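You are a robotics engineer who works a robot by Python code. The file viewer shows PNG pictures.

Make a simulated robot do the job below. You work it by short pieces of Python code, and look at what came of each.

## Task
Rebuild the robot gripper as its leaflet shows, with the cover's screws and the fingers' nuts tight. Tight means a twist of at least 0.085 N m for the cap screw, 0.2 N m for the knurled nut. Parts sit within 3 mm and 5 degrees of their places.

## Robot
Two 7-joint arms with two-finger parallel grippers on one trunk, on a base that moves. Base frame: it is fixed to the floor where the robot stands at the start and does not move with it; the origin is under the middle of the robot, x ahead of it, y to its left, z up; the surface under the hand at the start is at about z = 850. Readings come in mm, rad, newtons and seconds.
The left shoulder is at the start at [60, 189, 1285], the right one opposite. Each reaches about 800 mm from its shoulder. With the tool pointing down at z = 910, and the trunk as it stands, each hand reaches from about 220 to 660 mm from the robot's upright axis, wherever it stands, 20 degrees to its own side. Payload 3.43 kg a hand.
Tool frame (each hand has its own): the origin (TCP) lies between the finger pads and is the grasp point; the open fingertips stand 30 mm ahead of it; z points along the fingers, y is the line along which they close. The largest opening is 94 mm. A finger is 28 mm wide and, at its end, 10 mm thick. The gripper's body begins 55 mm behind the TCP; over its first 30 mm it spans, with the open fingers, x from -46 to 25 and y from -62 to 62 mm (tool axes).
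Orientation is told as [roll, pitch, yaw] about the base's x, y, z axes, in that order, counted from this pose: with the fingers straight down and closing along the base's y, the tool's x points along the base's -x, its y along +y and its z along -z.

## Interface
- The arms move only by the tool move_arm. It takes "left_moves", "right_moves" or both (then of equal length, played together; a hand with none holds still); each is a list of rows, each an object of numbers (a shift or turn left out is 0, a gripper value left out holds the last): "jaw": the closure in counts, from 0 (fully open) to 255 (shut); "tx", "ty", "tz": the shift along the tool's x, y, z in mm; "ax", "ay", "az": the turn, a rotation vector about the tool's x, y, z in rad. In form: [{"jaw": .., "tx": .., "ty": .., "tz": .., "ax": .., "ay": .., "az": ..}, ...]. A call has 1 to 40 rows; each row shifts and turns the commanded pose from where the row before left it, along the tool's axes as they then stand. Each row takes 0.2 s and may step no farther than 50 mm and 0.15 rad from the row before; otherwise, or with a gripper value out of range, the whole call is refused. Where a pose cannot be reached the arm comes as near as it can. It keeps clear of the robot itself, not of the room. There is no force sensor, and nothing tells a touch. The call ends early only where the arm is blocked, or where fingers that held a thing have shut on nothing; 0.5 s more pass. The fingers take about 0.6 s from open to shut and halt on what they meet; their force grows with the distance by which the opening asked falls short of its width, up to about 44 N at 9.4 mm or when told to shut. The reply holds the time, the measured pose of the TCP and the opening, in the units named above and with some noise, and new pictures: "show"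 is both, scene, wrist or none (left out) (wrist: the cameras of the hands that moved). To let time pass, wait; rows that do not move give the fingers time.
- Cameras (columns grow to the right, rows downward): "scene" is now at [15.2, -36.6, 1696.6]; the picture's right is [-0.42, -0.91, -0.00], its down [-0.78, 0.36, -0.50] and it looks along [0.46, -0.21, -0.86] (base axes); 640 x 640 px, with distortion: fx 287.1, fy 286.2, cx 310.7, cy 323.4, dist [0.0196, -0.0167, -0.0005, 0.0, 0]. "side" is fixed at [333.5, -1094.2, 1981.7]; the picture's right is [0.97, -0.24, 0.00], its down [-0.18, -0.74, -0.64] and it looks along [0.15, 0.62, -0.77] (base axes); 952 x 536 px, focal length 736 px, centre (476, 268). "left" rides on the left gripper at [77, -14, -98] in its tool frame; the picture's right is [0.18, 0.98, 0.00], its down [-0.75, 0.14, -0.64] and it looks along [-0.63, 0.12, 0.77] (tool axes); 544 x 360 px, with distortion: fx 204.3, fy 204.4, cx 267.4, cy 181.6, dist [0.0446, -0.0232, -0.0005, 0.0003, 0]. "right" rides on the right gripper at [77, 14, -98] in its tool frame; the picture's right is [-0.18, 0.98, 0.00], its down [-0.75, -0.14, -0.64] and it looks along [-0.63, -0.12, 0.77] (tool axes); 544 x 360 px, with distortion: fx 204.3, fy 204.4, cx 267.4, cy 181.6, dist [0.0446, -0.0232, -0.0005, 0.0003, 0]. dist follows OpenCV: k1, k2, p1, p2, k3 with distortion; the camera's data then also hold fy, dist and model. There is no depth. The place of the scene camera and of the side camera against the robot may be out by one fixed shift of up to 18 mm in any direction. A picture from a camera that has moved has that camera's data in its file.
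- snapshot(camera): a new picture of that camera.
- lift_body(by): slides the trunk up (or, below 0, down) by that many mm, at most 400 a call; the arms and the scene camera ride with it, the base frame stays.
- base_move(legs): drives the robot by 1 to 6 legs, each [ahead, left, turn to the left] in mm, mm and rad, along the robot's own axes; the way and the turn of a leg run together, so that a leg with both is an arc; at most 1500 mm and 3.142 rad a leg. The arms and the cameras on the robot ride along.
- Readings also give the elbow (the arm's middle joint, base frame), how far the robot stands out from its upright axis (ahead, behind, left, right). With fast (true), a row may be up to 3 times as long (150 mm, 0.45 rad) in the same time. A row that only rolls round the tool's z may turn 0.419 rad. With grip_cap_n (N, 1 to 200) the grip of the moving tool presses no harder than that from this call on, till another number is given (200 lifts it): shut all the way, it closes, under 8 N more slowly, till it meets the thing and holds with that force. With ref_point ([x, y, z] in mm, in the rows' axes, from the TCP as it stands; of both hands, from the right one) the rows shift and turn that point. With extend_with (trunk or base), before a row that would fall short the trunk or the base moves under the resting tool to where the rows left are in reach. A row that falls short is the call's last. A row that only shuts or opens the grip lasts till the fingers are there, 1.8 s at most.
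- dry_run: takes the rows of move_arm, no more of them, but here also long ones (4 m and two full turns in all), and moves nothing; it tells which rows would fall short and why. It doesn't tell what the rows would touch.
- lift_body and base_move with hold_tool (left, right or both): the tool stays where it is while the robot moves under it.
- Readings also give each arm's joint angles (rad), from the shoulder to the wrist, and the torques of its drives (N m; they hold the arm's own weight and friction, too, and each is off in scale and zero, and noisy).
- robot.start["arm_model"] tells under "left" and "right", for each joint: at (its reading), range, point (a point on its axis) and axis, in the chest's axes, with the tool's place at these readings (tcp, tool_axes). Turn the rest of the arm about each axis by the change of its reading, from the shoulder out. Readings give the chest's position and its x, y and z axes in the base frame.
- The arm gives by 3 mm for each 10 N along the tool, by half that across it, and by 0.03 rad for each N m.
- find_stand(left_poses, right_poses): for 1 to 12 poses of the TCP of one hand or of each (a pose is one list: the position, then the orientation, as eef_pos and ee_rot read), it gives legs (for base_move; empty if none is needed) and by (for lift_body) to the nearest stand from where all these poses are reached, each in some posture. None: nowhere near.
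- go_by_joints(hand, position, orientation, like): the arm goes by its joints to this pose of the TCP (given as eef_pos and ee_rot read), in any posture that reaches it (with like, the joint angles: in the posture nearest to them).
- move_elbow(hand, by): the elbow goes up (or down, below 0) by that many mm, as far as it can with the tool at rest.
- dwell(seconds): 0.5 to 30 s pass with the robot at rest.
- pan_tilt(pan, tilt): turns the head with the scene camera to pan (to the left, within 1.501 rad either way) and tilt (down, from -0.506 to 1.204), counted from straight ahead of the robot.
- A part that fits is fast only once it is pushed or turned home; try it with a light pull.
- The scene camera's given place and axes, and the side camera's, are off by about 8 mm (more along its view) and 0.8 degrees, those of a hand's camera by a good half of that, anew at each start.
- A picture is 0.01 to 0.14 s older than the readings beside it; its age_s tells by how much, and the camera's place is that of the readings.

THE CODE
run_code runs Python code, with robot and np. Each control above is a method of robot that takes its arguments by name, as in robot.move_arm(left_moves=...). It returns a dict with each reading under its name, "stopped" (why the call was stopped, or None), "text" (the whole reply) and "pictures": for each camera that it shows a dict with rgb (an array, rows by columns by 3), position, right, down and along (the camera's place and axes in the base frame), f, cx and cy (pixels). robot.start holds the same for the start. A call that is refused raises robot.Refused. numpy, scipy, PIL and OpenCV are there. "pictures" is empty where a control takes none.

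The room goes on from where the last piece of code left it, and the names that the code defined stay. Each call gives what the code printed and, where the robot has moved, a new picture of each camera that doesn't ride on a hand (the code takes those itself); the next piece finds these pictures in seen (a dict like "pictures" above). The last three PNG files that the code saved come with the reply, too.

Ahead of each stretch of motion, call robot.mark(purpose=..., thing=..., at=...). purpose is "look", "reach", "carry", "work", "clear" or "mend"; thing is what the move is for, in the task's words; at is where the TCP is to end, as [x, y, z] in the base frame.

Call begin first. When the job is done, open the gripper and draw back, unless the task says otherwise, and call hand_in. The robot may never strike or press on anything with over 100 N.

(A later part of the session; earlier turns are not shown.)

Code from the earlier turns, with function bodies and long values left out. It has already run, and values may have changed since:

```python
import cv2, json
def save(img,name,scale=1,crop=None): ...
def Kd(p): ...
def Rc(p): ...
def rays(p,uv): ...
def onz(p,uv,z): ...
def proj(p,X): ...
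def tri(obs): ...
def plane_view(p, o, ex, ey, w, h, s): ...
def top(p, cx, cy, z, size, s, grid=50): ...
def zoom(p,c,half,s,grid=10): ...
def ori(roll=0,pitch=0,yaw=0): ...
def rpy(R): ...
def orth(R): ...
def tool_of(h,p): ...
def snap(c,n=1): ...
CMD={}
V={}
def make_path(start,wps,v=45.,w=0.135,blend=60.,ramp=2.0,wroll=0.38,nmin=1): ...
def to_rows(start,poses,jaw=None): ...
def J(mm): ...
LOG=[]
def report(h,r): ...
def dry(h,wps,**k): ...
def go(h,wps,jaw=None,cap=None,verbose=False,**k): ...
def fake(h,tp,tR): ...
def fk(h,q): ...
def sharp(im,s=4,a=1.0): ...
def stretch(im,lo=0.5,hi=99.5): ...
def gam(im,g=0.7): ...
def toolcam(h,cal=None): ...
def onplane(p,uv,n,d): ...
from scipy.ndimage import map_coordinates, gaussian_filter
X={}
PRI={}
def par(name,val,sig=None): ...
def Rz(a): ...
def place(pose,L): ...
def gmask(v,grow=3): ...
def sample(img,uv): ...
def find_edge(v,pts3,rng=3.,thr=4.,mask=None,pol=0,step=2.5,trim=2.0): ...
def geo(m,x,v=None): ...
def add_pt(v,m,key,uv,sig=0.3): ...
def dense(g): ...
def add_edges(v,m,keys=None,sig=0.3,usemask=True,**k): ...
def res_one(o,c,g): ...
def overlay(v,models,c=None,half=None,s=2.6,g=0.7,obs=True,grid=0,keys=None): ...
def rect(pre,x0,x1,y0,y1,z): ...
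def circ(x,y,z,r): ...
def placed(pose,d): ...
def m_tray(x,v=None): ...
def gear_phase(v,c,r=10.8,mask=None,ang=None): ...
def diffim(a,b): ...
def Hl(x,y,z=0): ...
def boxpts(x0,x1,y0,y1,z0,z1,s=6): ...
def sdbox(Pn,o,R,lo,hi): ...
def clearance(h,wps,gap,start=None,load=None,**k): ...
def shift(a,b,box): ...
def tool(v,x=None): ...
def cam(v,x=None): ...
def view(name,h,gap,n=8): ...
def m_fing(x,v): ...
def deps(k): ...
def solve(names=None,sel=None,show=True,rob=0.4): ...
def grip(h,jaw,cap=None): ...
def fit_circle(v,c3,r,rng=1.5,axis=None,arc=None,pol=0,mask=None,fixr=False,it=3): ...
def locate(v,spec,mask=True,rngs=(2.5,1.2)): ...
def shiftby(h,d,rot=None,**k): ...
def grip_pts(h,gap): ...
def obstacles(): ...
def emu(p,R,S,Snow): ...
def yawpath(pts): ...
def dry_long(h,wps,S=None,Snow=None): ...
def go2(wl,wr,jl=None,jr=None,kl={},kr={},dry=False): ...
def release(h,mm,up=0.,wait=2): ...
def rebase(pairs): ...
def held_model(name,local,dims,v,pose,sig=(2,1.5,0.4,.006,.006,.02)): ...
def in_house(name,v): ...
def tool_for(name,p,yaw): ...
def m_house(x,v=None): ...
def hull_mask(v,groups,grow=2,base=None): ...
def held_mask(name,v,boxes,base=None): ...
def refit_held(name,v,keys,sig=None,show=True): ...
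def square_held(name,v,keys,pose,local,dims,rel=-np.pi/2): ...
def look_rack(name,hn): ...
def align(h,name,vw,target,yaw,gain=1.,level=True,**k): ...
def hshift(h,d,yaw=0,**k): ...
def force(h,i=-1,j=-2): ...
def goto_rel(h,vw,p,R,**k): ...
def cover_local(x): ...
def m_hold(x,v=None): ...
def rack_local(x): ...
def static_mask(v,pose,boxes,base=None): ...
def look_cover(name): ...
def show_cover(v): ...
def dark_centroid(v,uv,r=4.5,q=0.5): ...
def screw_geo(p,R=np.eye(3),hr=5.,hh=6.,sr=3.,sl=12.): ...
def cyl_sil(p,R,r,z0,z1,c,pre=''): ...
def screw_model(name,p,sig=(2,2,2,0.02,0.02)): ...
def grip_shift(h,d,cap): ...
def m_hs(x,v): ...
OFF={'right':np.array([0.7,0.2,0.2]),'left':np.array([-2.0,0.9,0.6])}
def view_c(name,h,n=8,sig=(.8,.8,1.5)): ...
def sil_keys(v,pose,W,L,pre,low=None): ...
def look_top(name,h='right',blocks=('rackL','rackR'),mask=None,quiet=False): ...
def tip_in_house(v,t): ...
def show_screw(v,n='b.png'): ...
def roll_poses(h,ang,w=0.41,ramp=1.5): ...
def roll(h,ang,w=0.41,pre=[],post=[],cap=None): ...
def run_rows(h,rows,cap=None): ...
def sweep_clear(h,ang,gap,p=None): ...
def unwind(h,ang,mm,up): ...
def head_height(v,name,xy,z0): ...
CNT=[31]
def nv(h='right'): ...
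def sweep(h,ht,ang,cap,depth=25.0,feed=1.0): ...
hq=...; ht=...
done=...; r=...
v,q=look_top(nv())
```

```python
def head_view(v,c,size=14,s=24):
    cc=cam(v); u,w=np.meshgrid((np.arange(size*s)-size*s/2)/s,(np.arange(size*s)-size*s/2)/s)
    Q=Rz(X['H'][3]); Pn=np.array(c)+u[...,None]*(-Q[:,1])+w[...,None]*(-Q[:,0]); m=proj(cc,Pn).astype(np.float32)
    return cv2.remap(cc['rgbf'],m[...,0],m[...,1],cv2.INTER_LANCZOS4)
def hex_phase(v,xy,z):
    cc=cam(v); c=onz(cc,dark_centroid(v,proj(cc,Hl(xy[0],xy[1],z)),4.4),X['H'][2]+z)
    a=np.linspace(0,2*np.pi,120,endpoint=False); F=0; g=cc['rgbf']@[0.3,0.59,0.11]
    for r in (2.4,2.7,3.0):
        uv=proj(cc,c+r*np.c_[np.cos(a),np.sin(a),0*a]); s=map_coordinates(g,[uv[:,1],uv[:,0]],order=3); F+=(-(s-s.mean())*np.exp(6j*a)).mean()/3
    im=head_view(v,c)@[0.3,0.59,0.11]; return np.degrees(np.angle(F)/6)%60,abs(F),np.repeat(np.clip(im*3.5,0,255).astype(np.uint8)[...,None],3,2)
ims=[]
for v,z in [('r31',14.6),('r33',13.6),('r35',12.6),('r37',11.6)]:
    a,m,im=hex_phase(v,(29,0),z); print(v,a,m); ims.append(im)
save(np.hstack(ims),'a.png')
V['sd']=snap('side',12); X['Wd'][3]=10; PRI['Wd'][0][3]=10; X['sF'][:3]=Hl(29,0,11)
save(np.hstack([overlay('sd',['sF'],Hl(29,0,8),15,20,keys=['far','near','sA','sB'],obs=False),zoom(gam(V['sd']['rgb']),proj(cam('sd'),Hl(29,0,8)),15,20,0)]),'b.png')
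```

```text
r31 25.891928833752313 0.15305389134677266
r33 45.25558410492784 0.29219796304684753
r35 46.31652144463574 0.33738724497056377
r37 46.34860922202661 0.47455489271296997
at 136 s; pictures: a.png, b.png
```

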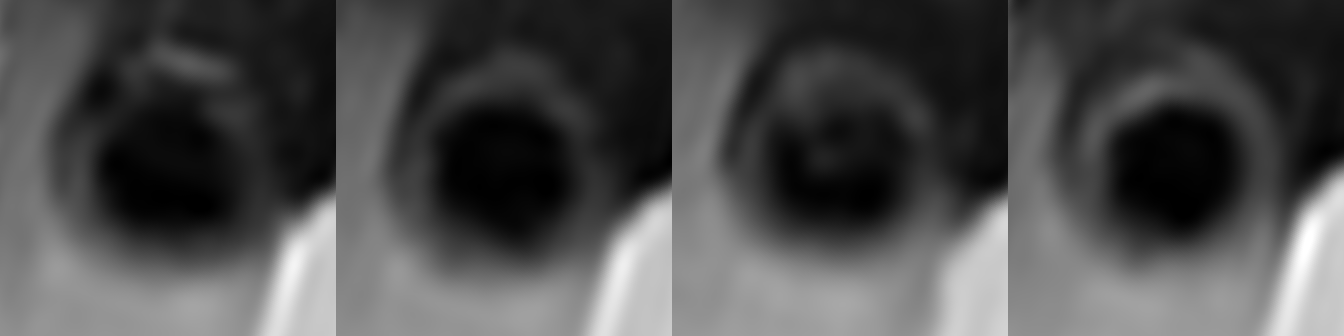

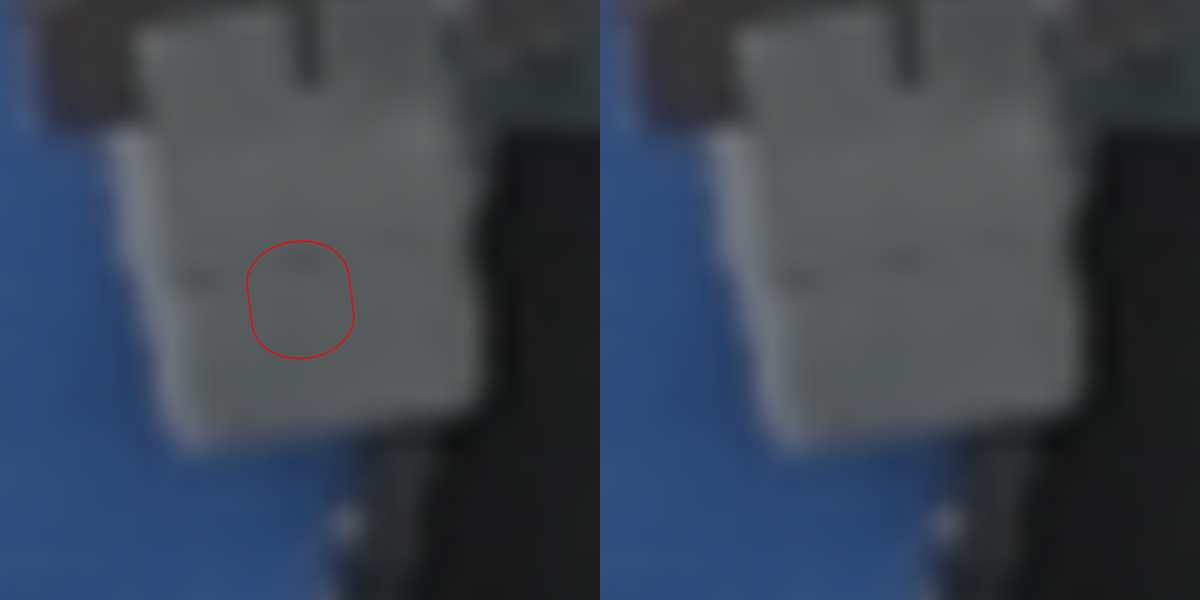

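```python
r=run_rows('right',[{'jaw':255},{'az':0.15},{'az':0.2},{'az':0.1},{'az':0.03}],cap=200)
v,q=look_top(nv()); show_screw(v,'a.png')
save(np.hstack([zoom(gam(V[k]['rgb'],0.45),(267,155),(12,14),18,0) for k in ['r34','r36','r38',v]]),'b.png')
```

```text
right t=137.1 at [ 394.6 -203.1  950.6] rpy [0.001 0.001 2.689] err [ 0.05 -0.27  1.61] rot [-0.001 -0.     0.006] gap 8.4 stopped=None
  q [-0.599, 0.887, 0.229, 2.023, 1.55, 0.0, 1.848] tau [-1.73, -9.49, -4.59, 0.58, 0.25, 0.07, 0.09] [2.443, -6.283]
  r39: tool in housing [29.51 -0.21 36.15] true-cmd [ 0.26 -0.29  0.58] tilt [ 0.673 -0.129] res 0.29 n 10
at 137 s; pictures: scene, side, a.png, b.png
```

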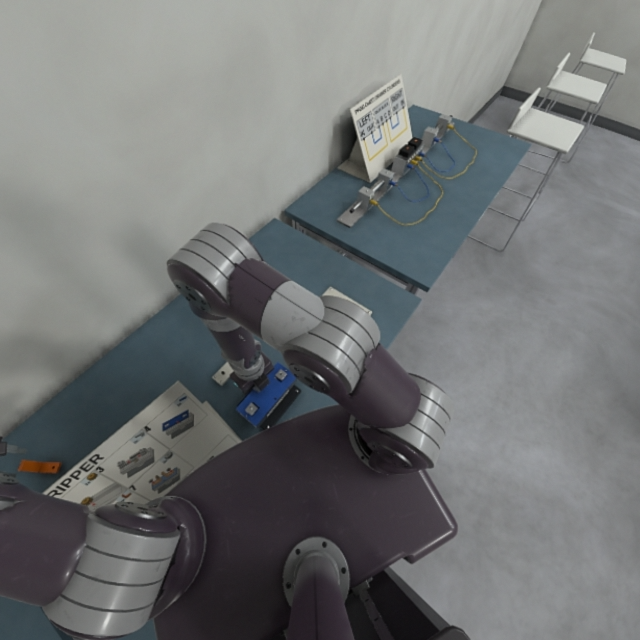

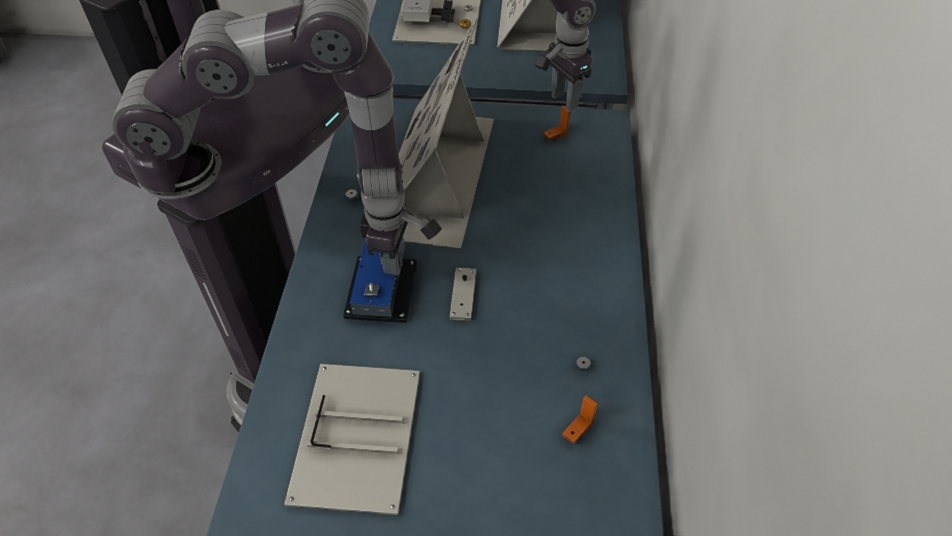

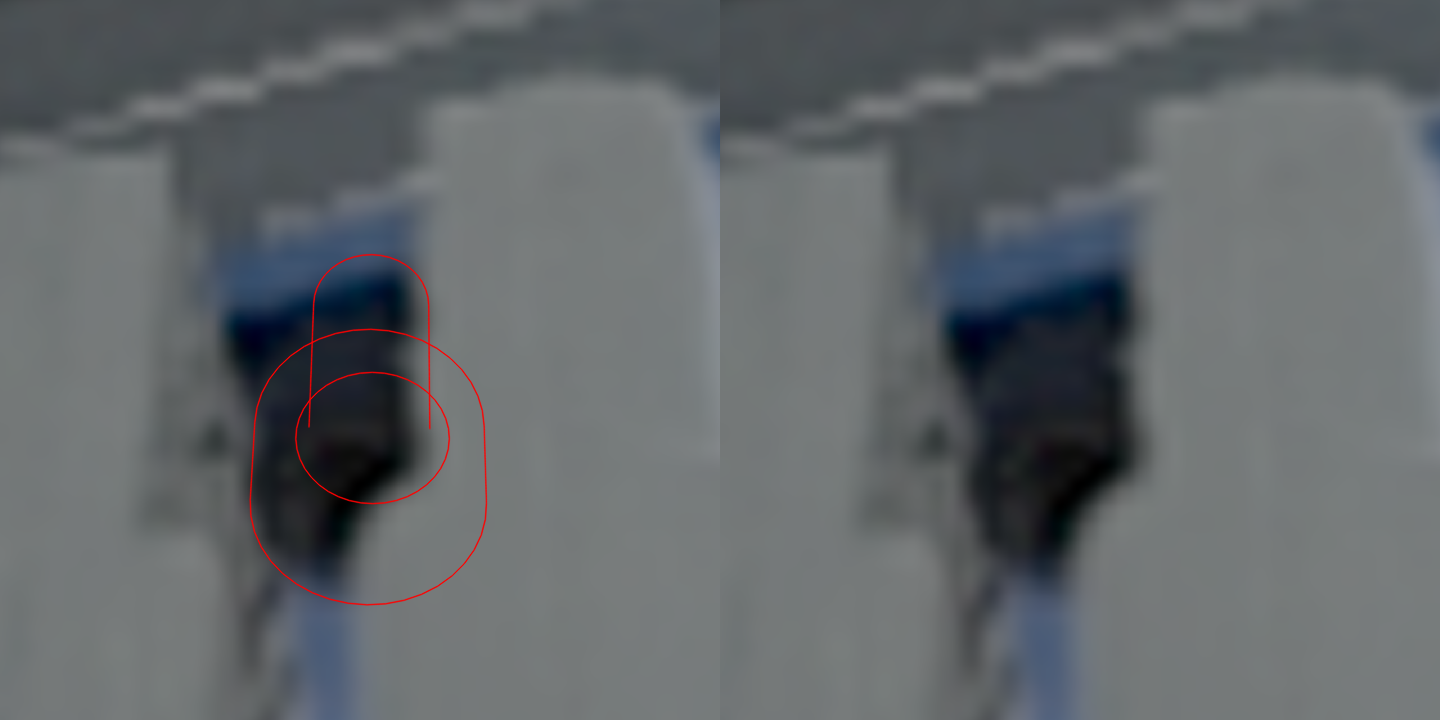

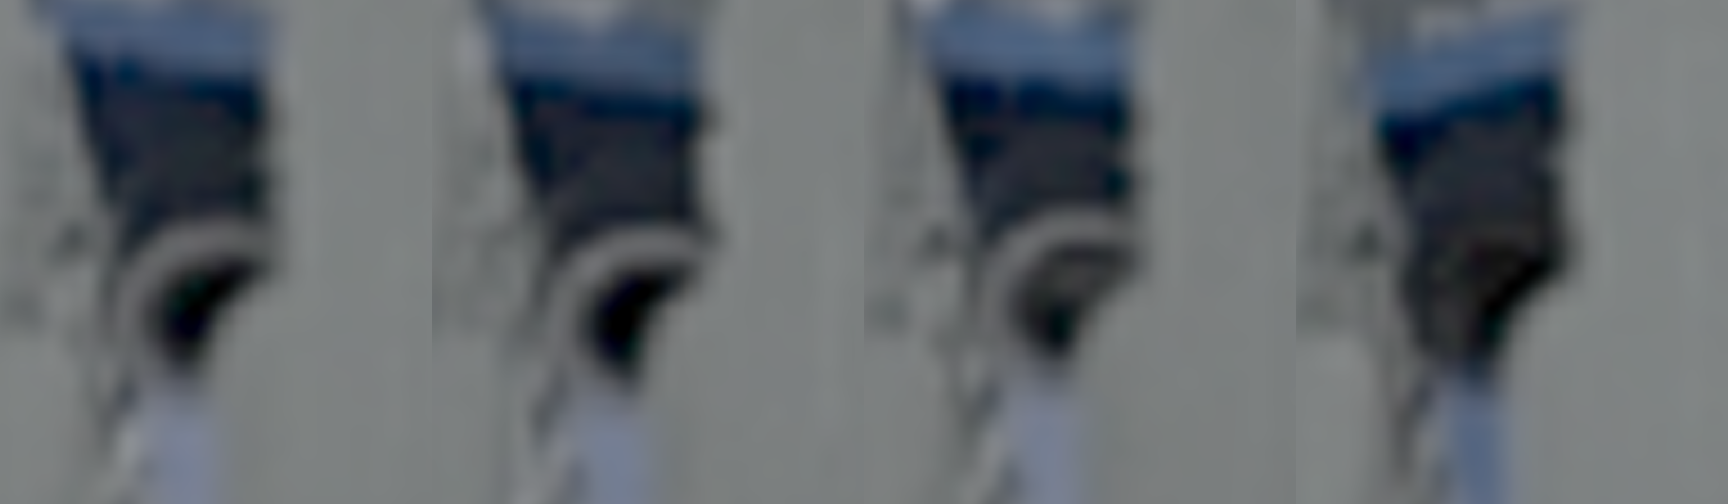

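```python
for i in range(2):
    r=roll('right',1.1)
    if r['right_joint torques'][6]>0.18 or r['stopped']: break
v,q=look_top(nv()); show_screw(v,'a.png')
```

```text
right t=138.2 at [ 394.5 -203.6  949.4] rpy [ 0.002 -0.001  1.588] err [-0.08 -0.78  0.35] rot [0.001 0.002 0.005] gap 8.4 stopped=None
  q [-0.599, 0.899, 0.206, 2.035, 2.107, 0.0, 2.391] tau [-1.71, -9.64, -4.96, 0.3, 0.36, 0.01, 0.16] [1.222, -6.283]
right t=139.4 at [ 395.2 -202.9  949.2] rpy [-0.001 -0.     0.49 ] err [ 0.65 -0.07  0.23] rot [-0.001 -0.001  0.006] gap 8.5 stopped=None
  q [-0.599, 0.904, 0.197, 2.042, 2.663, 0.003, 2.932] tau [-1.7, -9.11, -4.67, 0.53, 0.39, -0.09, 0.21] [0.175, -6.283]
  r40: tool in housing [29.24  0.07 36.29] true-cmd [-0.01 -0.02  0.72] tilt [ 1.193 -0.833] res 0.29 n 12
at 139 s; pictures: scene, side, a.png
```

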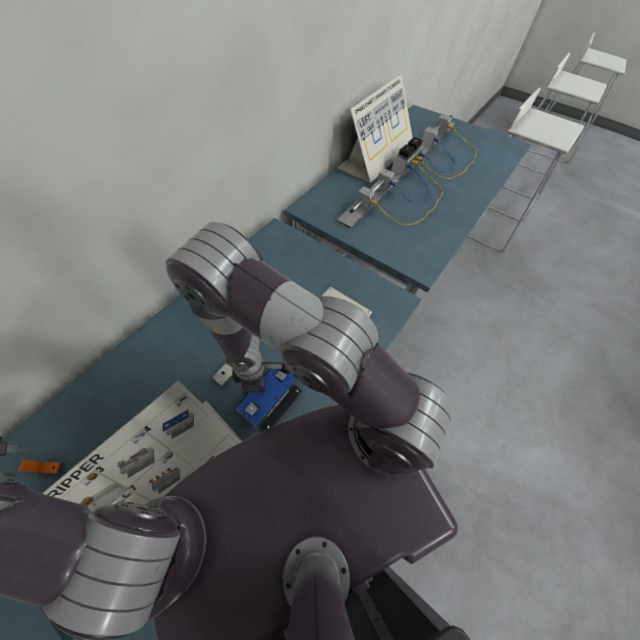

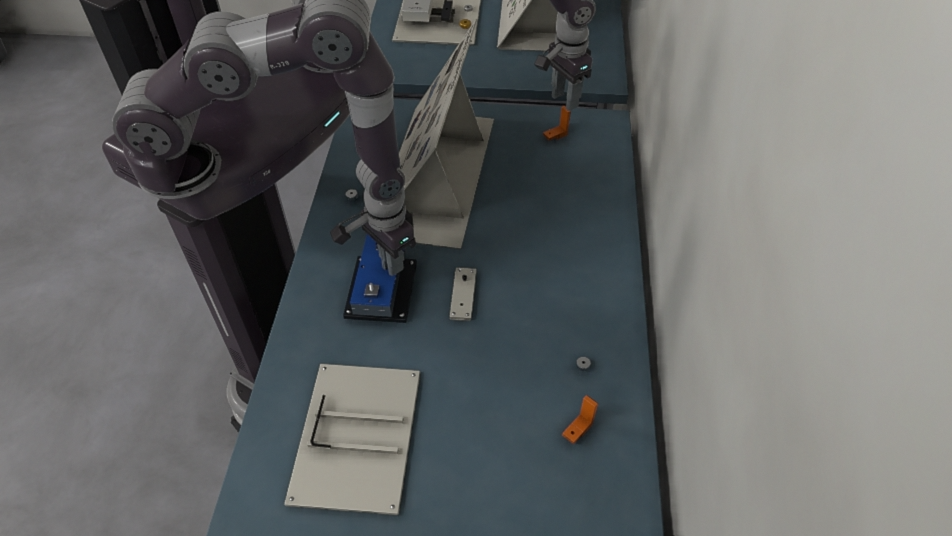

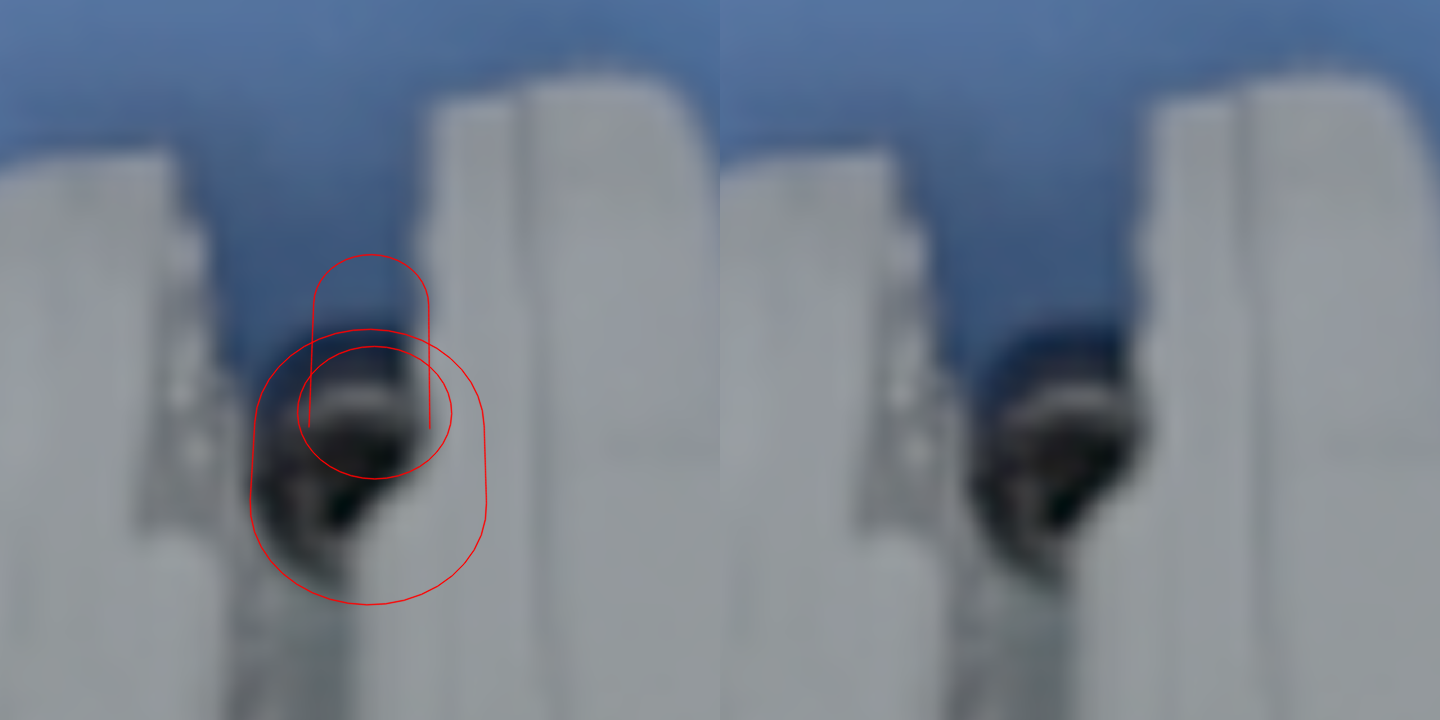

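```python
unwind('right',6.9,18,1.5)
v,q=look_top(nv()); hq,ht=head_height(v,'sF',(29,0),10.8); VA=v
a,m,im=hex_phase(v,(29,0),hq[2]); print(a,m); save(im,'a.png')
```

```text
right t=143.8 at [ 394.8 -202.8  949.8] rpy [ 0.007 -0.001  1.109] err [ 0.26 -0.04 -0.71] rot [0.004 0.005 0.009] gap 17.5 stopped=None
  q [-0.599, 0.944, 0.122, 2.082, -0.749, -0.003, -0.559] tau [-1.65, -10.34, -4.79, 0.04, 0.32, -0.03, 0.09] [6.283, -4.538]
  r41: tool in housing [28.64  0.14 36.25] true-cmd [-0.61  0.05 -0.83] tilt [-6.654  2.883] res 0.20 n 10
  head top in housing [29.043 -0.02   9.914] in tool [ 0.146 -0.602 26.33 ]
45.13232432904491 0.5530911158661824
at 144 s; pictures: scene, side, b.png, a.png
```

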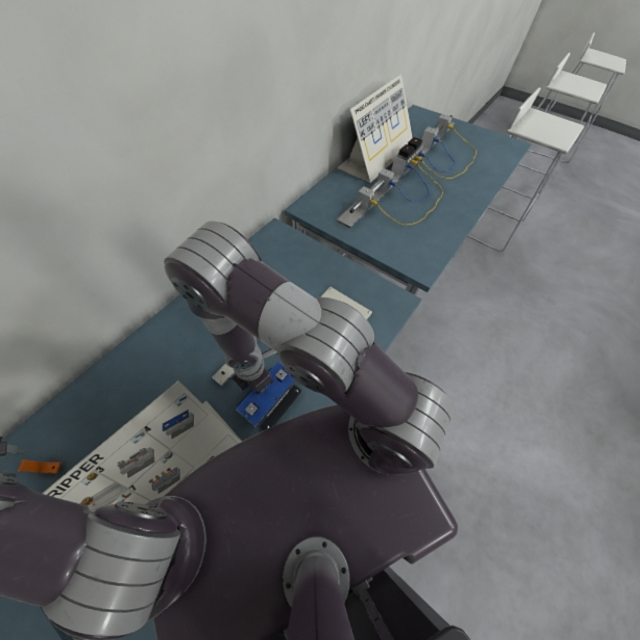

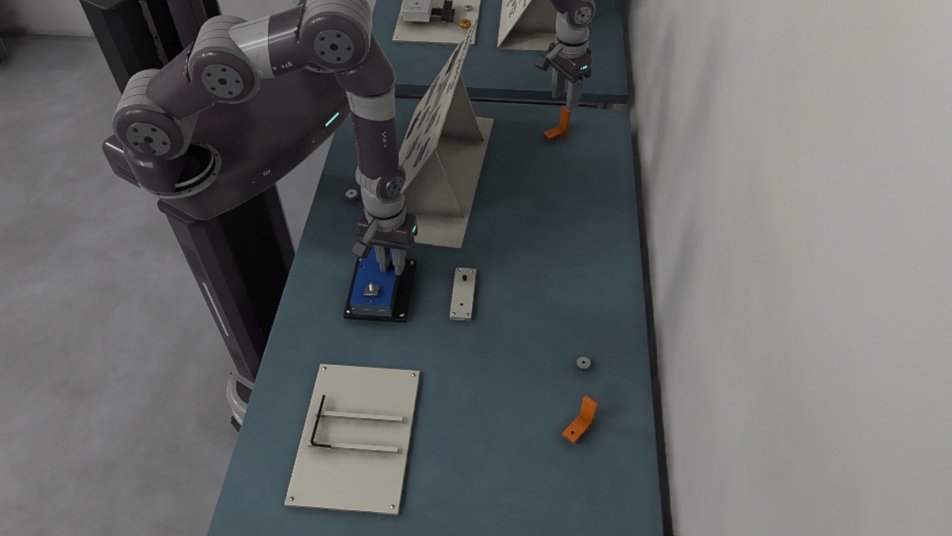

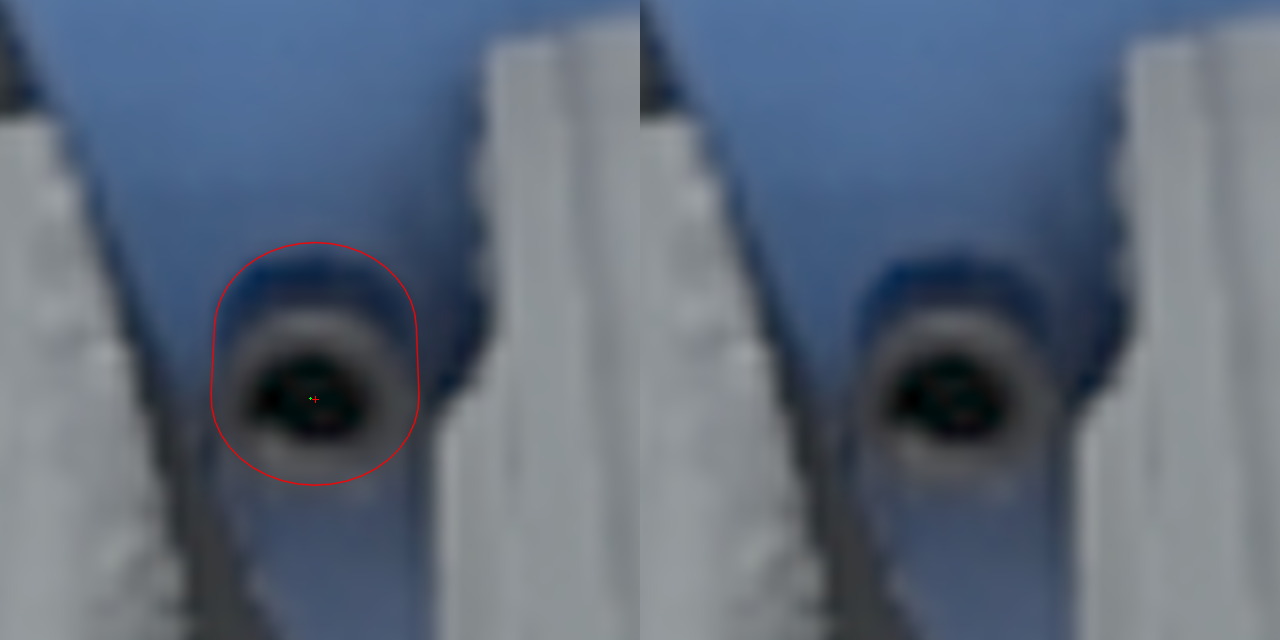

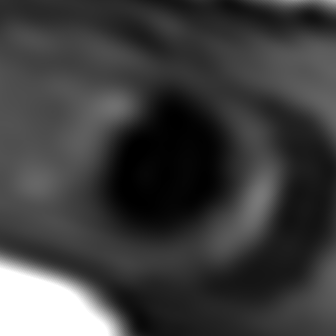

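```python
r=run_rows('right',[{'tx':0.1,'ty':-0.3,'tz':-0.7},{'jaw':255},{'az':0.15},{'az':0.22},{'az':0.1},{'az':0.03}],cap=200)
v,q=look_top(nv()); L=[v]
for i in range(2):
    if r['right_joint torques'][6]>0.33 or r['stopped']: break
    r=run_rows('right',[{'az':0.15},{'az':0.22},{'az':0.1},{'az':0.03}])
    v,q=look_top(nv()); L.append(v)
save(np.hstack([zoom(gam(V[k]['rgb'],0.5),(267,155),(12,14),18,0) for k in L]),'b.png')
```

```text
right t=145.5 at [ 395.1 -202.   952.2] rpy [ 0.001 -0.004  0.615] err [0.34 0.96 0.97] rot [ 0.003 -0.003  0.015] gap 7.5 stopped=None
  q [-0.595, 0.908, 0.178, 2.058, -0.496, -0.007, -0.318] tau [-1.1, -9.11, -4.01, 0.55, 0.48, 0.32, 0.25] [6.283, -5.061]
  r42: tool in housing [29.28  0.17 38.23] true-cmd [-0.26  0.23  0.45] tilt [1.984 3.992] res 0.19 n 12
right t=146.5 at [ 393.9 -202.3  952. ] rpy [ 0.002 -0.005  0.119] err [-0.86  0.68  0.79] rot [ 0.002 -0.005  0.019] gap 8.0 stopped=None
  q [-0.595, 0.911, 0.169, 2.066, -0.246, -0.012, -0.072] tau [-0.49, -9.29, -4.08, 0.32, 0.56, 0.23, 0.34] [6.109, -5.411]
  r43: tool in housing [29.08 -0.05 38.28] true-cmd [-0.45  0.01  0.51] tilt [4.206 3.209] res 0.25 n 12
at 146 s; pictures: scene, side, b.png
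```

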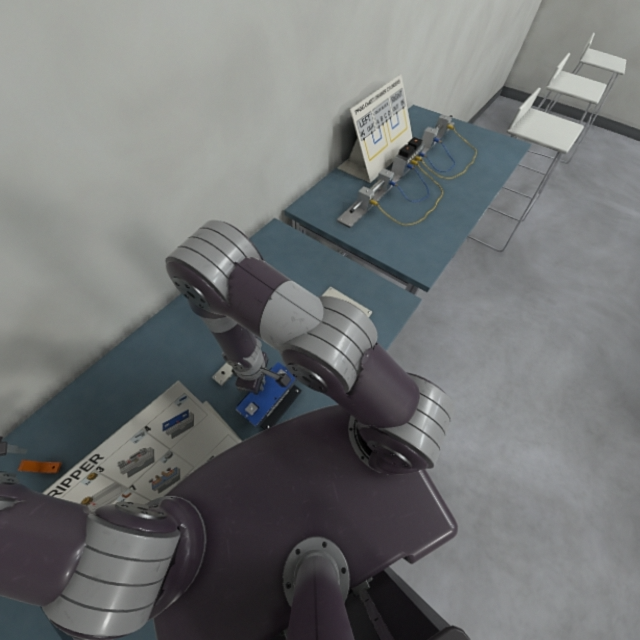

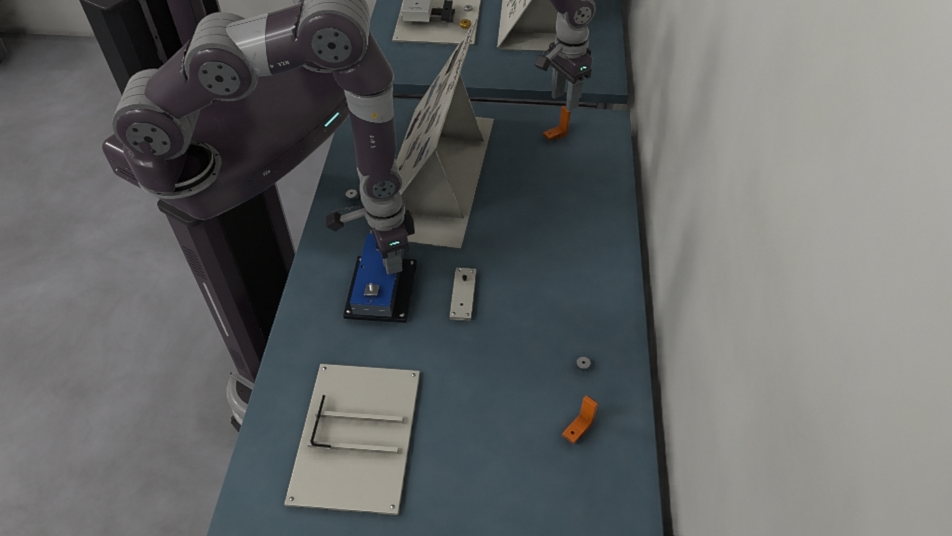

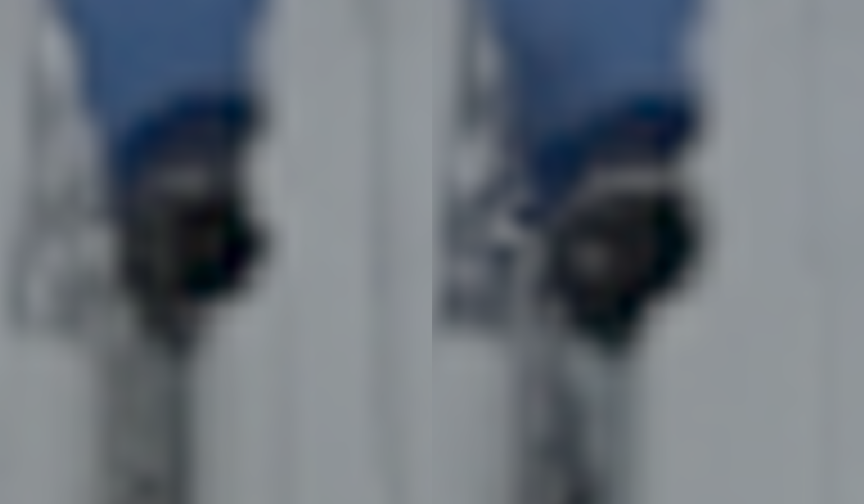

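```python
import inspect
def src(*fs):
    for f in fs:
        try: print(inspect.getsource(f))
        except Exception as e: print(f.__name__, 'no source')
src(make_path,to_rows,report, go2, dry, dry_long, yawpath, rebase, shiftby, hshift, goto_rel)
```

```text
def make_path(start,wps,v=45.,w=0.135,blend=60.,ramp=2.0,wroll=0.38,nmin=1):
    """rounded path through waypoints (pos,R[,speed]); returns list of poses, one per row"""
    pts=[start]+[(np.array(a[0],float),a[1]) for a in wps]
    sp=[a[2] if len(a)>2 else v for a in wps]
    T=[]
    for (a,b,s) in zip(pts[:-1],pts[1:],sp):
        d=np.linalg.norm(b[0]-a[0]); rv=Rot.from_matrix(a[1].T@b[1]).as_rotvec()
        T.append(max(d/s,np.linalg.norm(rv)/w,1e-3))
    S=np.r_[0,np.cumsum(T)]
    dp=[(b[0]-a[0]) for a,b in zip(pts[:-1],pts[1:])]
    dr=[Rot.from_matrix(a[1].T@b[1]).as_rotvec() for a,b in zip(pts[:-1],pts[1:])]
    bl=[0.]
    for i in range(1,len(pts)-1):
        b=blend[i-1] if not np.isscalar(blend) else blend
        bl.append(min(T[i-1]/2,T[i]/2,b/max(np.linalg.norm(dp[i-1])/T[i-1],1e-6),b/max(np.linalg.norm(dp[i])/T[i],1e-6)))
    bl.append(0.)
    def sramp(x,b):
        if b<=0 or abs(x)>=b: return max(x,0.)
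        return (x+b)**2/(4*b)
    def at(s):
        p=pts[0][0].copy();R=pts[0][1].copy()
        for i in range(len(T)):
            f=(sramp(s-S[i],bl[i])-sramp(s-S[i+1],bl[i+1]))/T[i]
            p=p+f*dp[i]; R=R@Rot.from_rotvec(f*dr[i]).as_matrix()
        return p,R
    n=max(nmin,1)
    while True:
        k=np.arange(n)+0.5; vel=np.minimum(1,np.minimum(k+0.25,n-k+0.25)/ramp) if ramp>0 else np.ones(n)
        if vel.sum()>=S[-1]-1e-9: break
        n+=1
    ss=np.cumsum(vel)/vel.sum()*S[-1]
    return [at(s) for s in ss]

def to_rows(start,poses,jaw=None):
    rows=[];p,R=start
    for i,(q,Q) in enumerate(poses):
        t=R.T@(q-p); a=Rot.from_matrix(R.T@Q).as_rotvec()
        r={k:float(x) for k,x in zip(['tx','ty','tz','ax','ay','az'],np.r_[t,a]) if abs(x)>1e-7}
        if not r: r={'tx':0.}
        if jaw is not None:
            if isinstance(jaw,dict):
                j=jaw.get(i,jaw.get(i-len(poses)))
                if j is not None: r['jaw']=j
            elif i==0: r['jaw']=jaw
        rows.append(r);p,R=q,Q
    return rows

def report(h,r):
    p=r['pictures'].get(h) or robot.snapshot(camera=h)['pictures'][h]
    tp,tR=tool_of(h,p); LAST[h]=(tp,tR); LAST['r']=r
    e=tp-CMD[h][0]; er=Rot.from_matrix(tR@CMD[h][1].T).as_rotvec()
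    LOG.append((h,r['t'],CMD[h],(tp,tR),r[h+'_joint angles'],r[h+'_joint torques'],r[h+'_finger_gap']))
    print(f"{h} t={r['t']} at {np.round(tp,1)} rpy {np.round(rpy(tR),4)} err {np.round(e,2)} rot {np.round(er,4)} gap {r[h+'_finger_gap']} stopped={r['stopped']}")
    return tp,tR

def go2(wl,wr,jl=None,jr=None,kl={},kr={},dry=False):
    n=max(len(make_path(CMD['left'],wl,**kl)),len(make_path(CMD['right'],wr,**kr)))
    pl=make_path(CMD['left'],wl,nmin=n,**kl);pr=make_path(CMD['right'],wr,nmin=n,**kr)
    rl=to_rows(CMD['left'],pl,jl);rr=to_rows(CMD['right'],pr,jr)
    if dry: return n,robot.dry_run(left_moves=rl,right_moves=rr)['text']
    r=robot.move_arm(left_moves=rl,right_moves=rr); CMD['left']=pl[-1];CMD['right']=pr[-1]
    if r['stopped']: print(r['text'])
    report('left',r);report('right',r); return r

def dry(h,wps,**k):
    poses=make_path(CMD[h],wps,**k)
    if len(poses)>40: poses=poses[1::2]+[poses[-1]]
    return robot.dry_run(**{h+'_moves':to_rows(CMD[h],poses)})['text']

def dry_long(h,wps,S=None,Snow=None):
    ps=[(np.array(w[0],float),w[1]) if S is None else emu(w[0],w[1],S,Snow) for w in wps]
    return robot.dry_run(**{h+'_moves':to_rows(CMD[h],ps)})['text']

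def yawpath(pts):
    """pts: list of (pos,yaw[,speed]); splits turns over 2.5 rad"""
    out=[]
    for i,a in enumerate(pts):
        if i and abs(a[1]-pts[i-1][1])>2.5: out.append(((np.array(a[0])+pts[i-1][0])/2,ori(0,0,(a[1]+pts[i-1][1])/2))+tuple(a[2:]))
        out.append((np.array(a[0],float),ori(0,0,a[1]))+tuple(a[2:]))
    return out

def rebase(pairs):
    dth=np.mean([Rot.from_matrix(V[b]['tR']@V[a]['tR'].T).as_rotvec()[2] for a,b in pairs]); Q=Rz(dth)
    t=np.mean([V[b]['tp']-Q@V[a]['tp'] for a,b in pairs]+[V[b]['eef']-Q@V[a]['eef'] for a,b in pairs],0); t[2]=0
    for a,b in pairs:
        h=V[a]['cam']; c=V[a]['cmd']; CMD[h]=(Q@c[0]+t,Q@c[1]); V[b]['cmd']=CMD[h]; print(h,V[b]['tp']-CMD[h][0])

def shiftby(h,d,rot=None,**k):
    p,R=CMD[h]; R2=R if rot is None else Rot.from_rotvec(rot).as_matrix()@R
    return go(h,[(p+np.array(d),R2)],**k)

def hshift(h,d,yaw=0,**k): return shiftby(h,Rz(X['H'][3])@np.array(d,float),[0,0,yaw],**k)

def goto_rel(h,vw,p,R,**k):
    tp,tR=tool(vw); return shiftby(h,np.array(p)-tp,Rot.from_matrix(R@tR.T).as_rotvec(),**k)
at 146 s; pictures: none, as the robot has not moved
```

```python
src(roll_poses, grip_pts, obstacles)
sL=X['sL'][:3]; print(sL, CMD['right'][0], rpy(CMD['right'][1]), OFF)
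p0=CMD['right'][0]
for yw in (0.4,0.119,-0.2):
    wps=[(p0+[0,0,22],ori(0,0,0.119)),(sL+[0,0,105]-OFF['right']+[-35,3,0],ori(0,0,yw)),(sL+[0,0,45]-OFF['right'],ori(0,0,yw),30)]
    print(yw,len(make_path(CMD['right'],wps,blend=25)),dry('right',wps,blend=25)); print(clearance('right',wps,20,blend=25))
for l in LOG[-32:]:
    if l[0]=='right': print(l[1],(Rz(X['H'][3]).T@(l[2][0]-X['H'][:3])).round(1),round(rpy(l[2][1])[2],2),l[4],l[5][4:],l[6])
```

```text
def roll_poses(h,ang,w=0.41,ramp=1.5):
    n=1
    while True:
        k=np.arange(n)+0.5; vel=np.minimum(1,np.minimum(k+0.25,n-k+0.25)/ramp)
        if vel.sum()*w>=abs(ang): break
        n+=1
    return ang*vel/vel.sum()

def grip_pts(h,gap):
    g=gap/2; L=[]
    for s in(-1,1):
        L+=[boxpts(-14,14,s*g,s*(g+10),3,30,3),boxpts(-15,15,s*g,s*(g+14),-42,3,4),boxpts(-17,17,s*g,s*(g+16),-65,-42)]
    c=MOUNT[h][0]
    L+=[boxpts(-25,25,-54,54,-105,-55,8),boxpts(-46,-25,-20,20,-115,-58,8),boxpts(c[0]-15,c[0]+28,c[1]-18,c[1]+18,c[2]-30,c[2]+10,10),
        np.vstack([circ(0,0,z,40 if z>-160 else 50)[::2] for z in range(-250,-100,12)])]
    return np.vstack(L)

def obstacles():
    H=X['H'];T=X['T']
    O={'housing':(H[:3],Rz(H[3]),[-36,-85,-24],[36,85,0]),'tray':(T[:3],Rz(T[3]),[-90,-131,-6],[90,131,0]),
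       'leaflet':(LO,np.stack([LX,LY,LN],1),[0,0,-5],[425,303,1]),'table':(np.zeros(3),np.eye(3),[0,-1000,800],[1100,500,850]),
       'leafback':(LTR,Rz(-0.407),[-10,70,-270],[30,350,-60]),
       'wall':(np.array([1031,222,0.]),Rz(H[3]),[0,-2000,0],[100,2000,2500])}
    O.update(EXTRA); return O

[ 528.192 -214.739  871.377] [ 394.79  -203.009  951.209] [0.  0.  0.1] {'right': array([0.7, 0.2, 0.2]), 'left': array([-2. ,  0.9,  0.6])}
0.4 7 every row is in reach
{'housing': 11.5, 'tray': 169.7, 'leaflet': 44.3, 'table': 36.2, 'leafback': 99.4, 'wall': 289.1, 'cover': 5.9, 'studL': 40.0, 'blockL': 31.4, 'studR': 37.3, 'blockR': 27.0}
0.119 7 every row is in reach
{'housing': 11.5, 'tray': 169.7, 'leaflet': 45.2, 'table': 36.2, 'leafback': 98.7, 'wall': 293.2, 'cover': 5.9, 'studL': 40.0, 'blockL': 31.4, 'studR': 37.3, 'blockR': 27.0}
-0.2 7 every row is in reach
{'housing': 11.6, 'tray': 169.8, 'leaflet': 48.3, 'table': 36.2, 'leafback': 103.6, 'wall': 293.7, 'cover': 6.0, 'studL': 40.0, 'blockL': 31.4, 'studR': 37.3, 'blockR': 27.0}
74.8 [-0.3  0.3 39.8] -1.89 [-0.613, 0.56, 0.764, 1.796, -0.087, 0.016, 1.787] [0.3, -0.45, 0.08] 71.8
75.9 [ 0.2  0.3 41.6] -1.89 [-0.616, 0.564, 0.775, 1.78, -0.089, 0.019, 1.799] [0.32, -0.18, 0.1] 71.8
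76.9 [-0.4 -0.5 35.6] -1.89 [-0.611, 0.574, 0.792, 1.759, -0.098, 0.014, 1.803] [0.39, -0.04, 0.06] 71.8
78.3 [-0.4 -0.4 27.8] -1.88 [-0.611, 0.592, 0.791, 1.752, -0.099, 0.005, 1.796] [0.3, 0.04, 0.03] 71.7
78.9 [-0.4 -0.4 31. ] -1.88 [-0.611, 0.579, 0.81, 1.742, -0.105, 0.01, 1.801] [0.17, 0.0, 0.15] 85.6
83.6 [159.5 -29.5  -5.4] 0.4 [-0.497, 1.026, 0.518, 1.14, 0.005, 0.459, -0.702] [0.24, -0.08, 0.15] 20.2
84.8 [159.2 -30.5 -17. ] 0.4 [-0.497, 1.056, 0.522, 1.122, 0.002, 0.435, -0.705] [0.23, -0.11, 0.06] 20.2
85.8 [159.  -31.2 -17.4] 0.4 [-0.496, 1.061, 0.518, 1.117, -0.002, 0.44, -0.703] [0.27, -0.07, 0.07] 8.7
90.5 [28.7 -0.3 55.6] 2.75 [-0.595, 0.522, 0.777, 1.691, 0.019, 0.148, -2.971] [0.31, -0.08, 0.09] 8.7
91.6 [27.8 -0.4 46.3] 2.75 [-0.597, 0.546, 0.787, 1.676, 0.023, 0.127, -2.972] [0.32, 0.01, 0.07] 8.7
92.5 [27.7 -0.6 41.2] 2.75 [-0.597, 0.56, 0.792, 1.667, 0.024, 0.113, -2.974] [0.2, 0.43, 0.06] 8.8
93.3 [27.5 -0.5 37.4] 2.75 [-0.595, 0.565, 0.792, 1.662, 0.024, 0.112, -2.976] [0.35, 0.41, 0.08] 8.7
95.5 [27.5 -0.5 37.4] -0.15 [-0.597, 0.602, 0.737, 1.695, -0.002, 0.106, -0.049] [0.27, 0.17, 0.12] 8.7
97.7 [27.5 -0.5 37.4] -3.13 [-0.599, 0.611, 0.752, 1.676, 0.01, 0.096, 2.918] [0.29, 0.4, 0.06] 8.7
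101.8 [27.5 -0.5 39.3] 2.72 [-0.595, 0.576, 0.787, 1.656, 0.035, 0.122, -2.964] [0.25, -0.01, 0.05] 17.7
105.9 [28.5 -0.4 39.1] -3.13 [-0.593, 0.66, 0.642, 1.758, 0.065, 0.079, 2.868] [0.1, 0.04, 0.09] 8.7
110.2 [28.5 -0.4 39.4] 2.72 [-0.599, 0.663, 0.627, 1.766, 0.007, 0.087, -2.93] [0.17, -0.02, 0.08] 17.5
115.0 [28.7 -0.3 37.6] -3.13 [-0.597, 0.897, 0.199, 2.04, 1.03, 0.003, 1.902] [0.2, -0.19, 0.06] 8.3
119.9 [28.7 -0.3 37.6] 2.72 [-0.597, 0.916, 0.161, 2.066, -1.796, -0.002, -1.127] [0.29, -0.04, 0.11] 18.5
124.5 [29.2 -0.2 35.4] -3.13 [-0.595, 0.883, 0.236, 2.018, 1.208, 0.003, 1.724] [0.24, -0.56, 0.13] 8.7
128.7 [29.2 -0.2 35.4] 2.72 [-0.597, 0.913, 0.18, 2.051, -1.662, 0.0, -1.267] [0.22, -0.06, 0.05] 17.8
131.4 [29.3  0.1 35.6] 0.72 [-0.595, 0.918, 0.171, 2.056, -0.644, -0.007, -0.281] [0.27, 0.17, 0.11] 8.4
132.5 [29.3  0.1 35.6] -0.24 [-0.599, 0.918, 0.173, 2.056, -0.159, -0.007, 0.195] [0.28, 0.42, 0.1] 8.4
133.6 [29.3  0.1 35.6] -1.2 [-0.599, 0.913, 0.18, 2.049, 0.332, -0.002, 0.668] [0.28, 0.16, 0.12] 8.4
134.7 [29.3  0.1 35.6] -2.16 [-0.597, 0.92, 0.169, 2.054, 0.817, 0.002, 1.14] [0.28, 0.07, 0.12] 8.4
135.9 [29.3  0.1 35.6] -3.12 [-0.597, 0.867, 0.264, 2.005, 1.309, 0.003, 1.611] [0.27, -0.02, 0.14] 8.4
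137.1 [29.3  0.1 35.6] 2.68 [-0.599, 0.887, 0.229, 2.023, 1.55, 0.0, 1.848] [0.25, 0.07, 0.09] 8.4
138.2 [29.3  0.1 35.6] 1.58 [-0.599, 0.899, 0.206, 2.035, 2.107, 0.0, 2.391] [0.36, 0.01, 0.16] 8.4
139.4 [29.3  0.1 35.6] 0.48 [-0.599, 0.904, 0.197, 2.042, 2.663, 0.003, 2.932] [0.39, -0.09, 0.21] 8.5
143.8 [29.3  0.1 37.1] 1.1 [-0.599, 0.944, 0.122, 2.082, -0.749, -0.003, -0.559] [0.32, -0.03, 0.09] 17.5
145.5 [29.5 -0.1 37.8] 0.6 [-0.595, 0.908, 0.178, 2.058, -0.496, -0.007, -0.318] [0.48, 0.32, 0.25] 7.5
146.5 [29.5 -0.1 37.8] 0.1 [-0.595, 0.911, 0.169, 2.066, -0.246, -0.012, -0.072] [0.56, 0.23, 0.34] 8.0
at 146 s; pictures: scene, side
```

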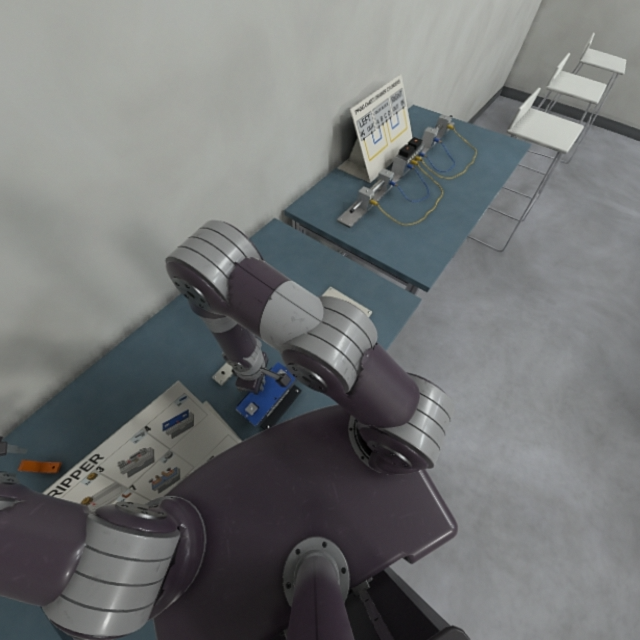

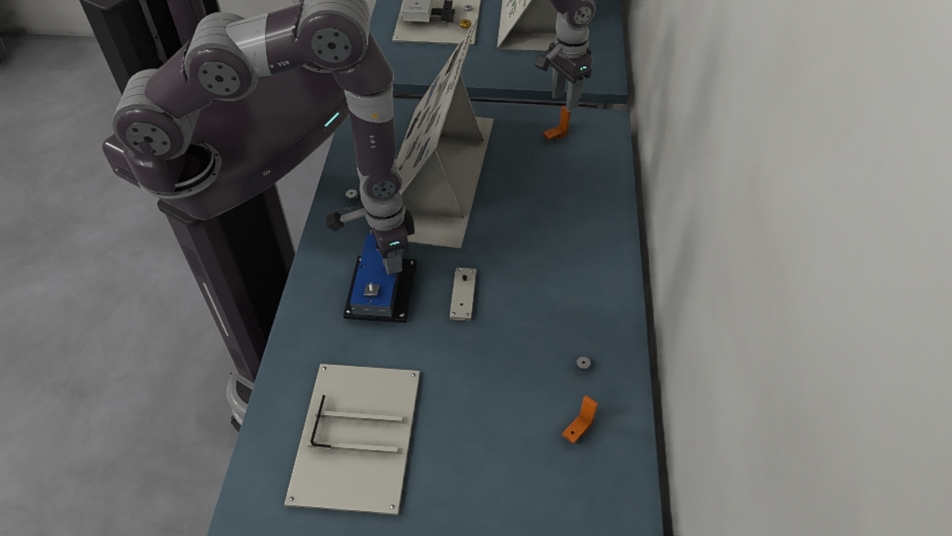

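```python
robot.mark(purpose='clear',thing='first cap screw',at=[float(a) for a in p0+[0,0,22]])
release('right',20,0,wait=1)
robot.mark(purpose='reach',thing='second cap screw',at=[float(a) for a in sL+[0,0,25]])
wps=[(p0+[0,0,24],ori(0,0,0.1)),(sL+[0,0,105]-OFF['right']+[-35,3,0],ori(0,0,0.4)),(sL+[0,0,37]-OFF['right'],ori(0,0,0.4),30)]
print(clearance('right',wps,20,blend=25))
r=go('right',wps,blend=25,verbose=True)
v=view_c(nv(),'right'); locate(v,{'holder':['oF','oR','oL']})
save(np.hstack([overlay(v,['holder','sL'],(267,160),(70,70),5,g=0.6),zoom(gam(V[v]['rgb'],0.6),(267,160),(70,70),5,0)]),'a.png')
tp,tR=tool(v); print(tR.T@(sL-tp))
```

```text
right t=148.0 at [ 395.5 -204.1  951.6] rpy [ 0.    -0.005  0.107] err [ 0.69 -1.1   0.41] rot [ 0.001 -0.005  0.007] gap 20.0 stopped=None
{'housing': 11.8, 'tray': 169.8, 'leaflet': 44.3, 'table': 28.2, 'leafback': 99.4, 'wall': 289.1, 'cover': 6.1, 'studL': 40.0, 'blockL': 31.4, 'studR': 37.3, 'blockR': 27.0}
right t=149.9 at [ 527.8 -214.3  908.4] rpy [0.004 0.001 0.409] err [0.3  0.68 0.21] rot [0.004 0.002 0.009] gap 20.0 stopped=None
  q [-0.63, 1.312, -0.101, 1.536, 0.009, 0.394, -0.581] tau [-1.65, -12.73, -5.92, -1.17, 0.32, -0.08, 0.04]
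  r44: true [ 527.99 -214.12  908.65] -cmd [0.5  0.82 0.48] rot [3.661 2.309 9.073] e [0.2  0.14 0.26] eef-true [-0.29 -1.08 -1.25] res 0.10
[ 0.034 -0.807 37.273]
at 150 s; pictures: scene, side, a.png
```

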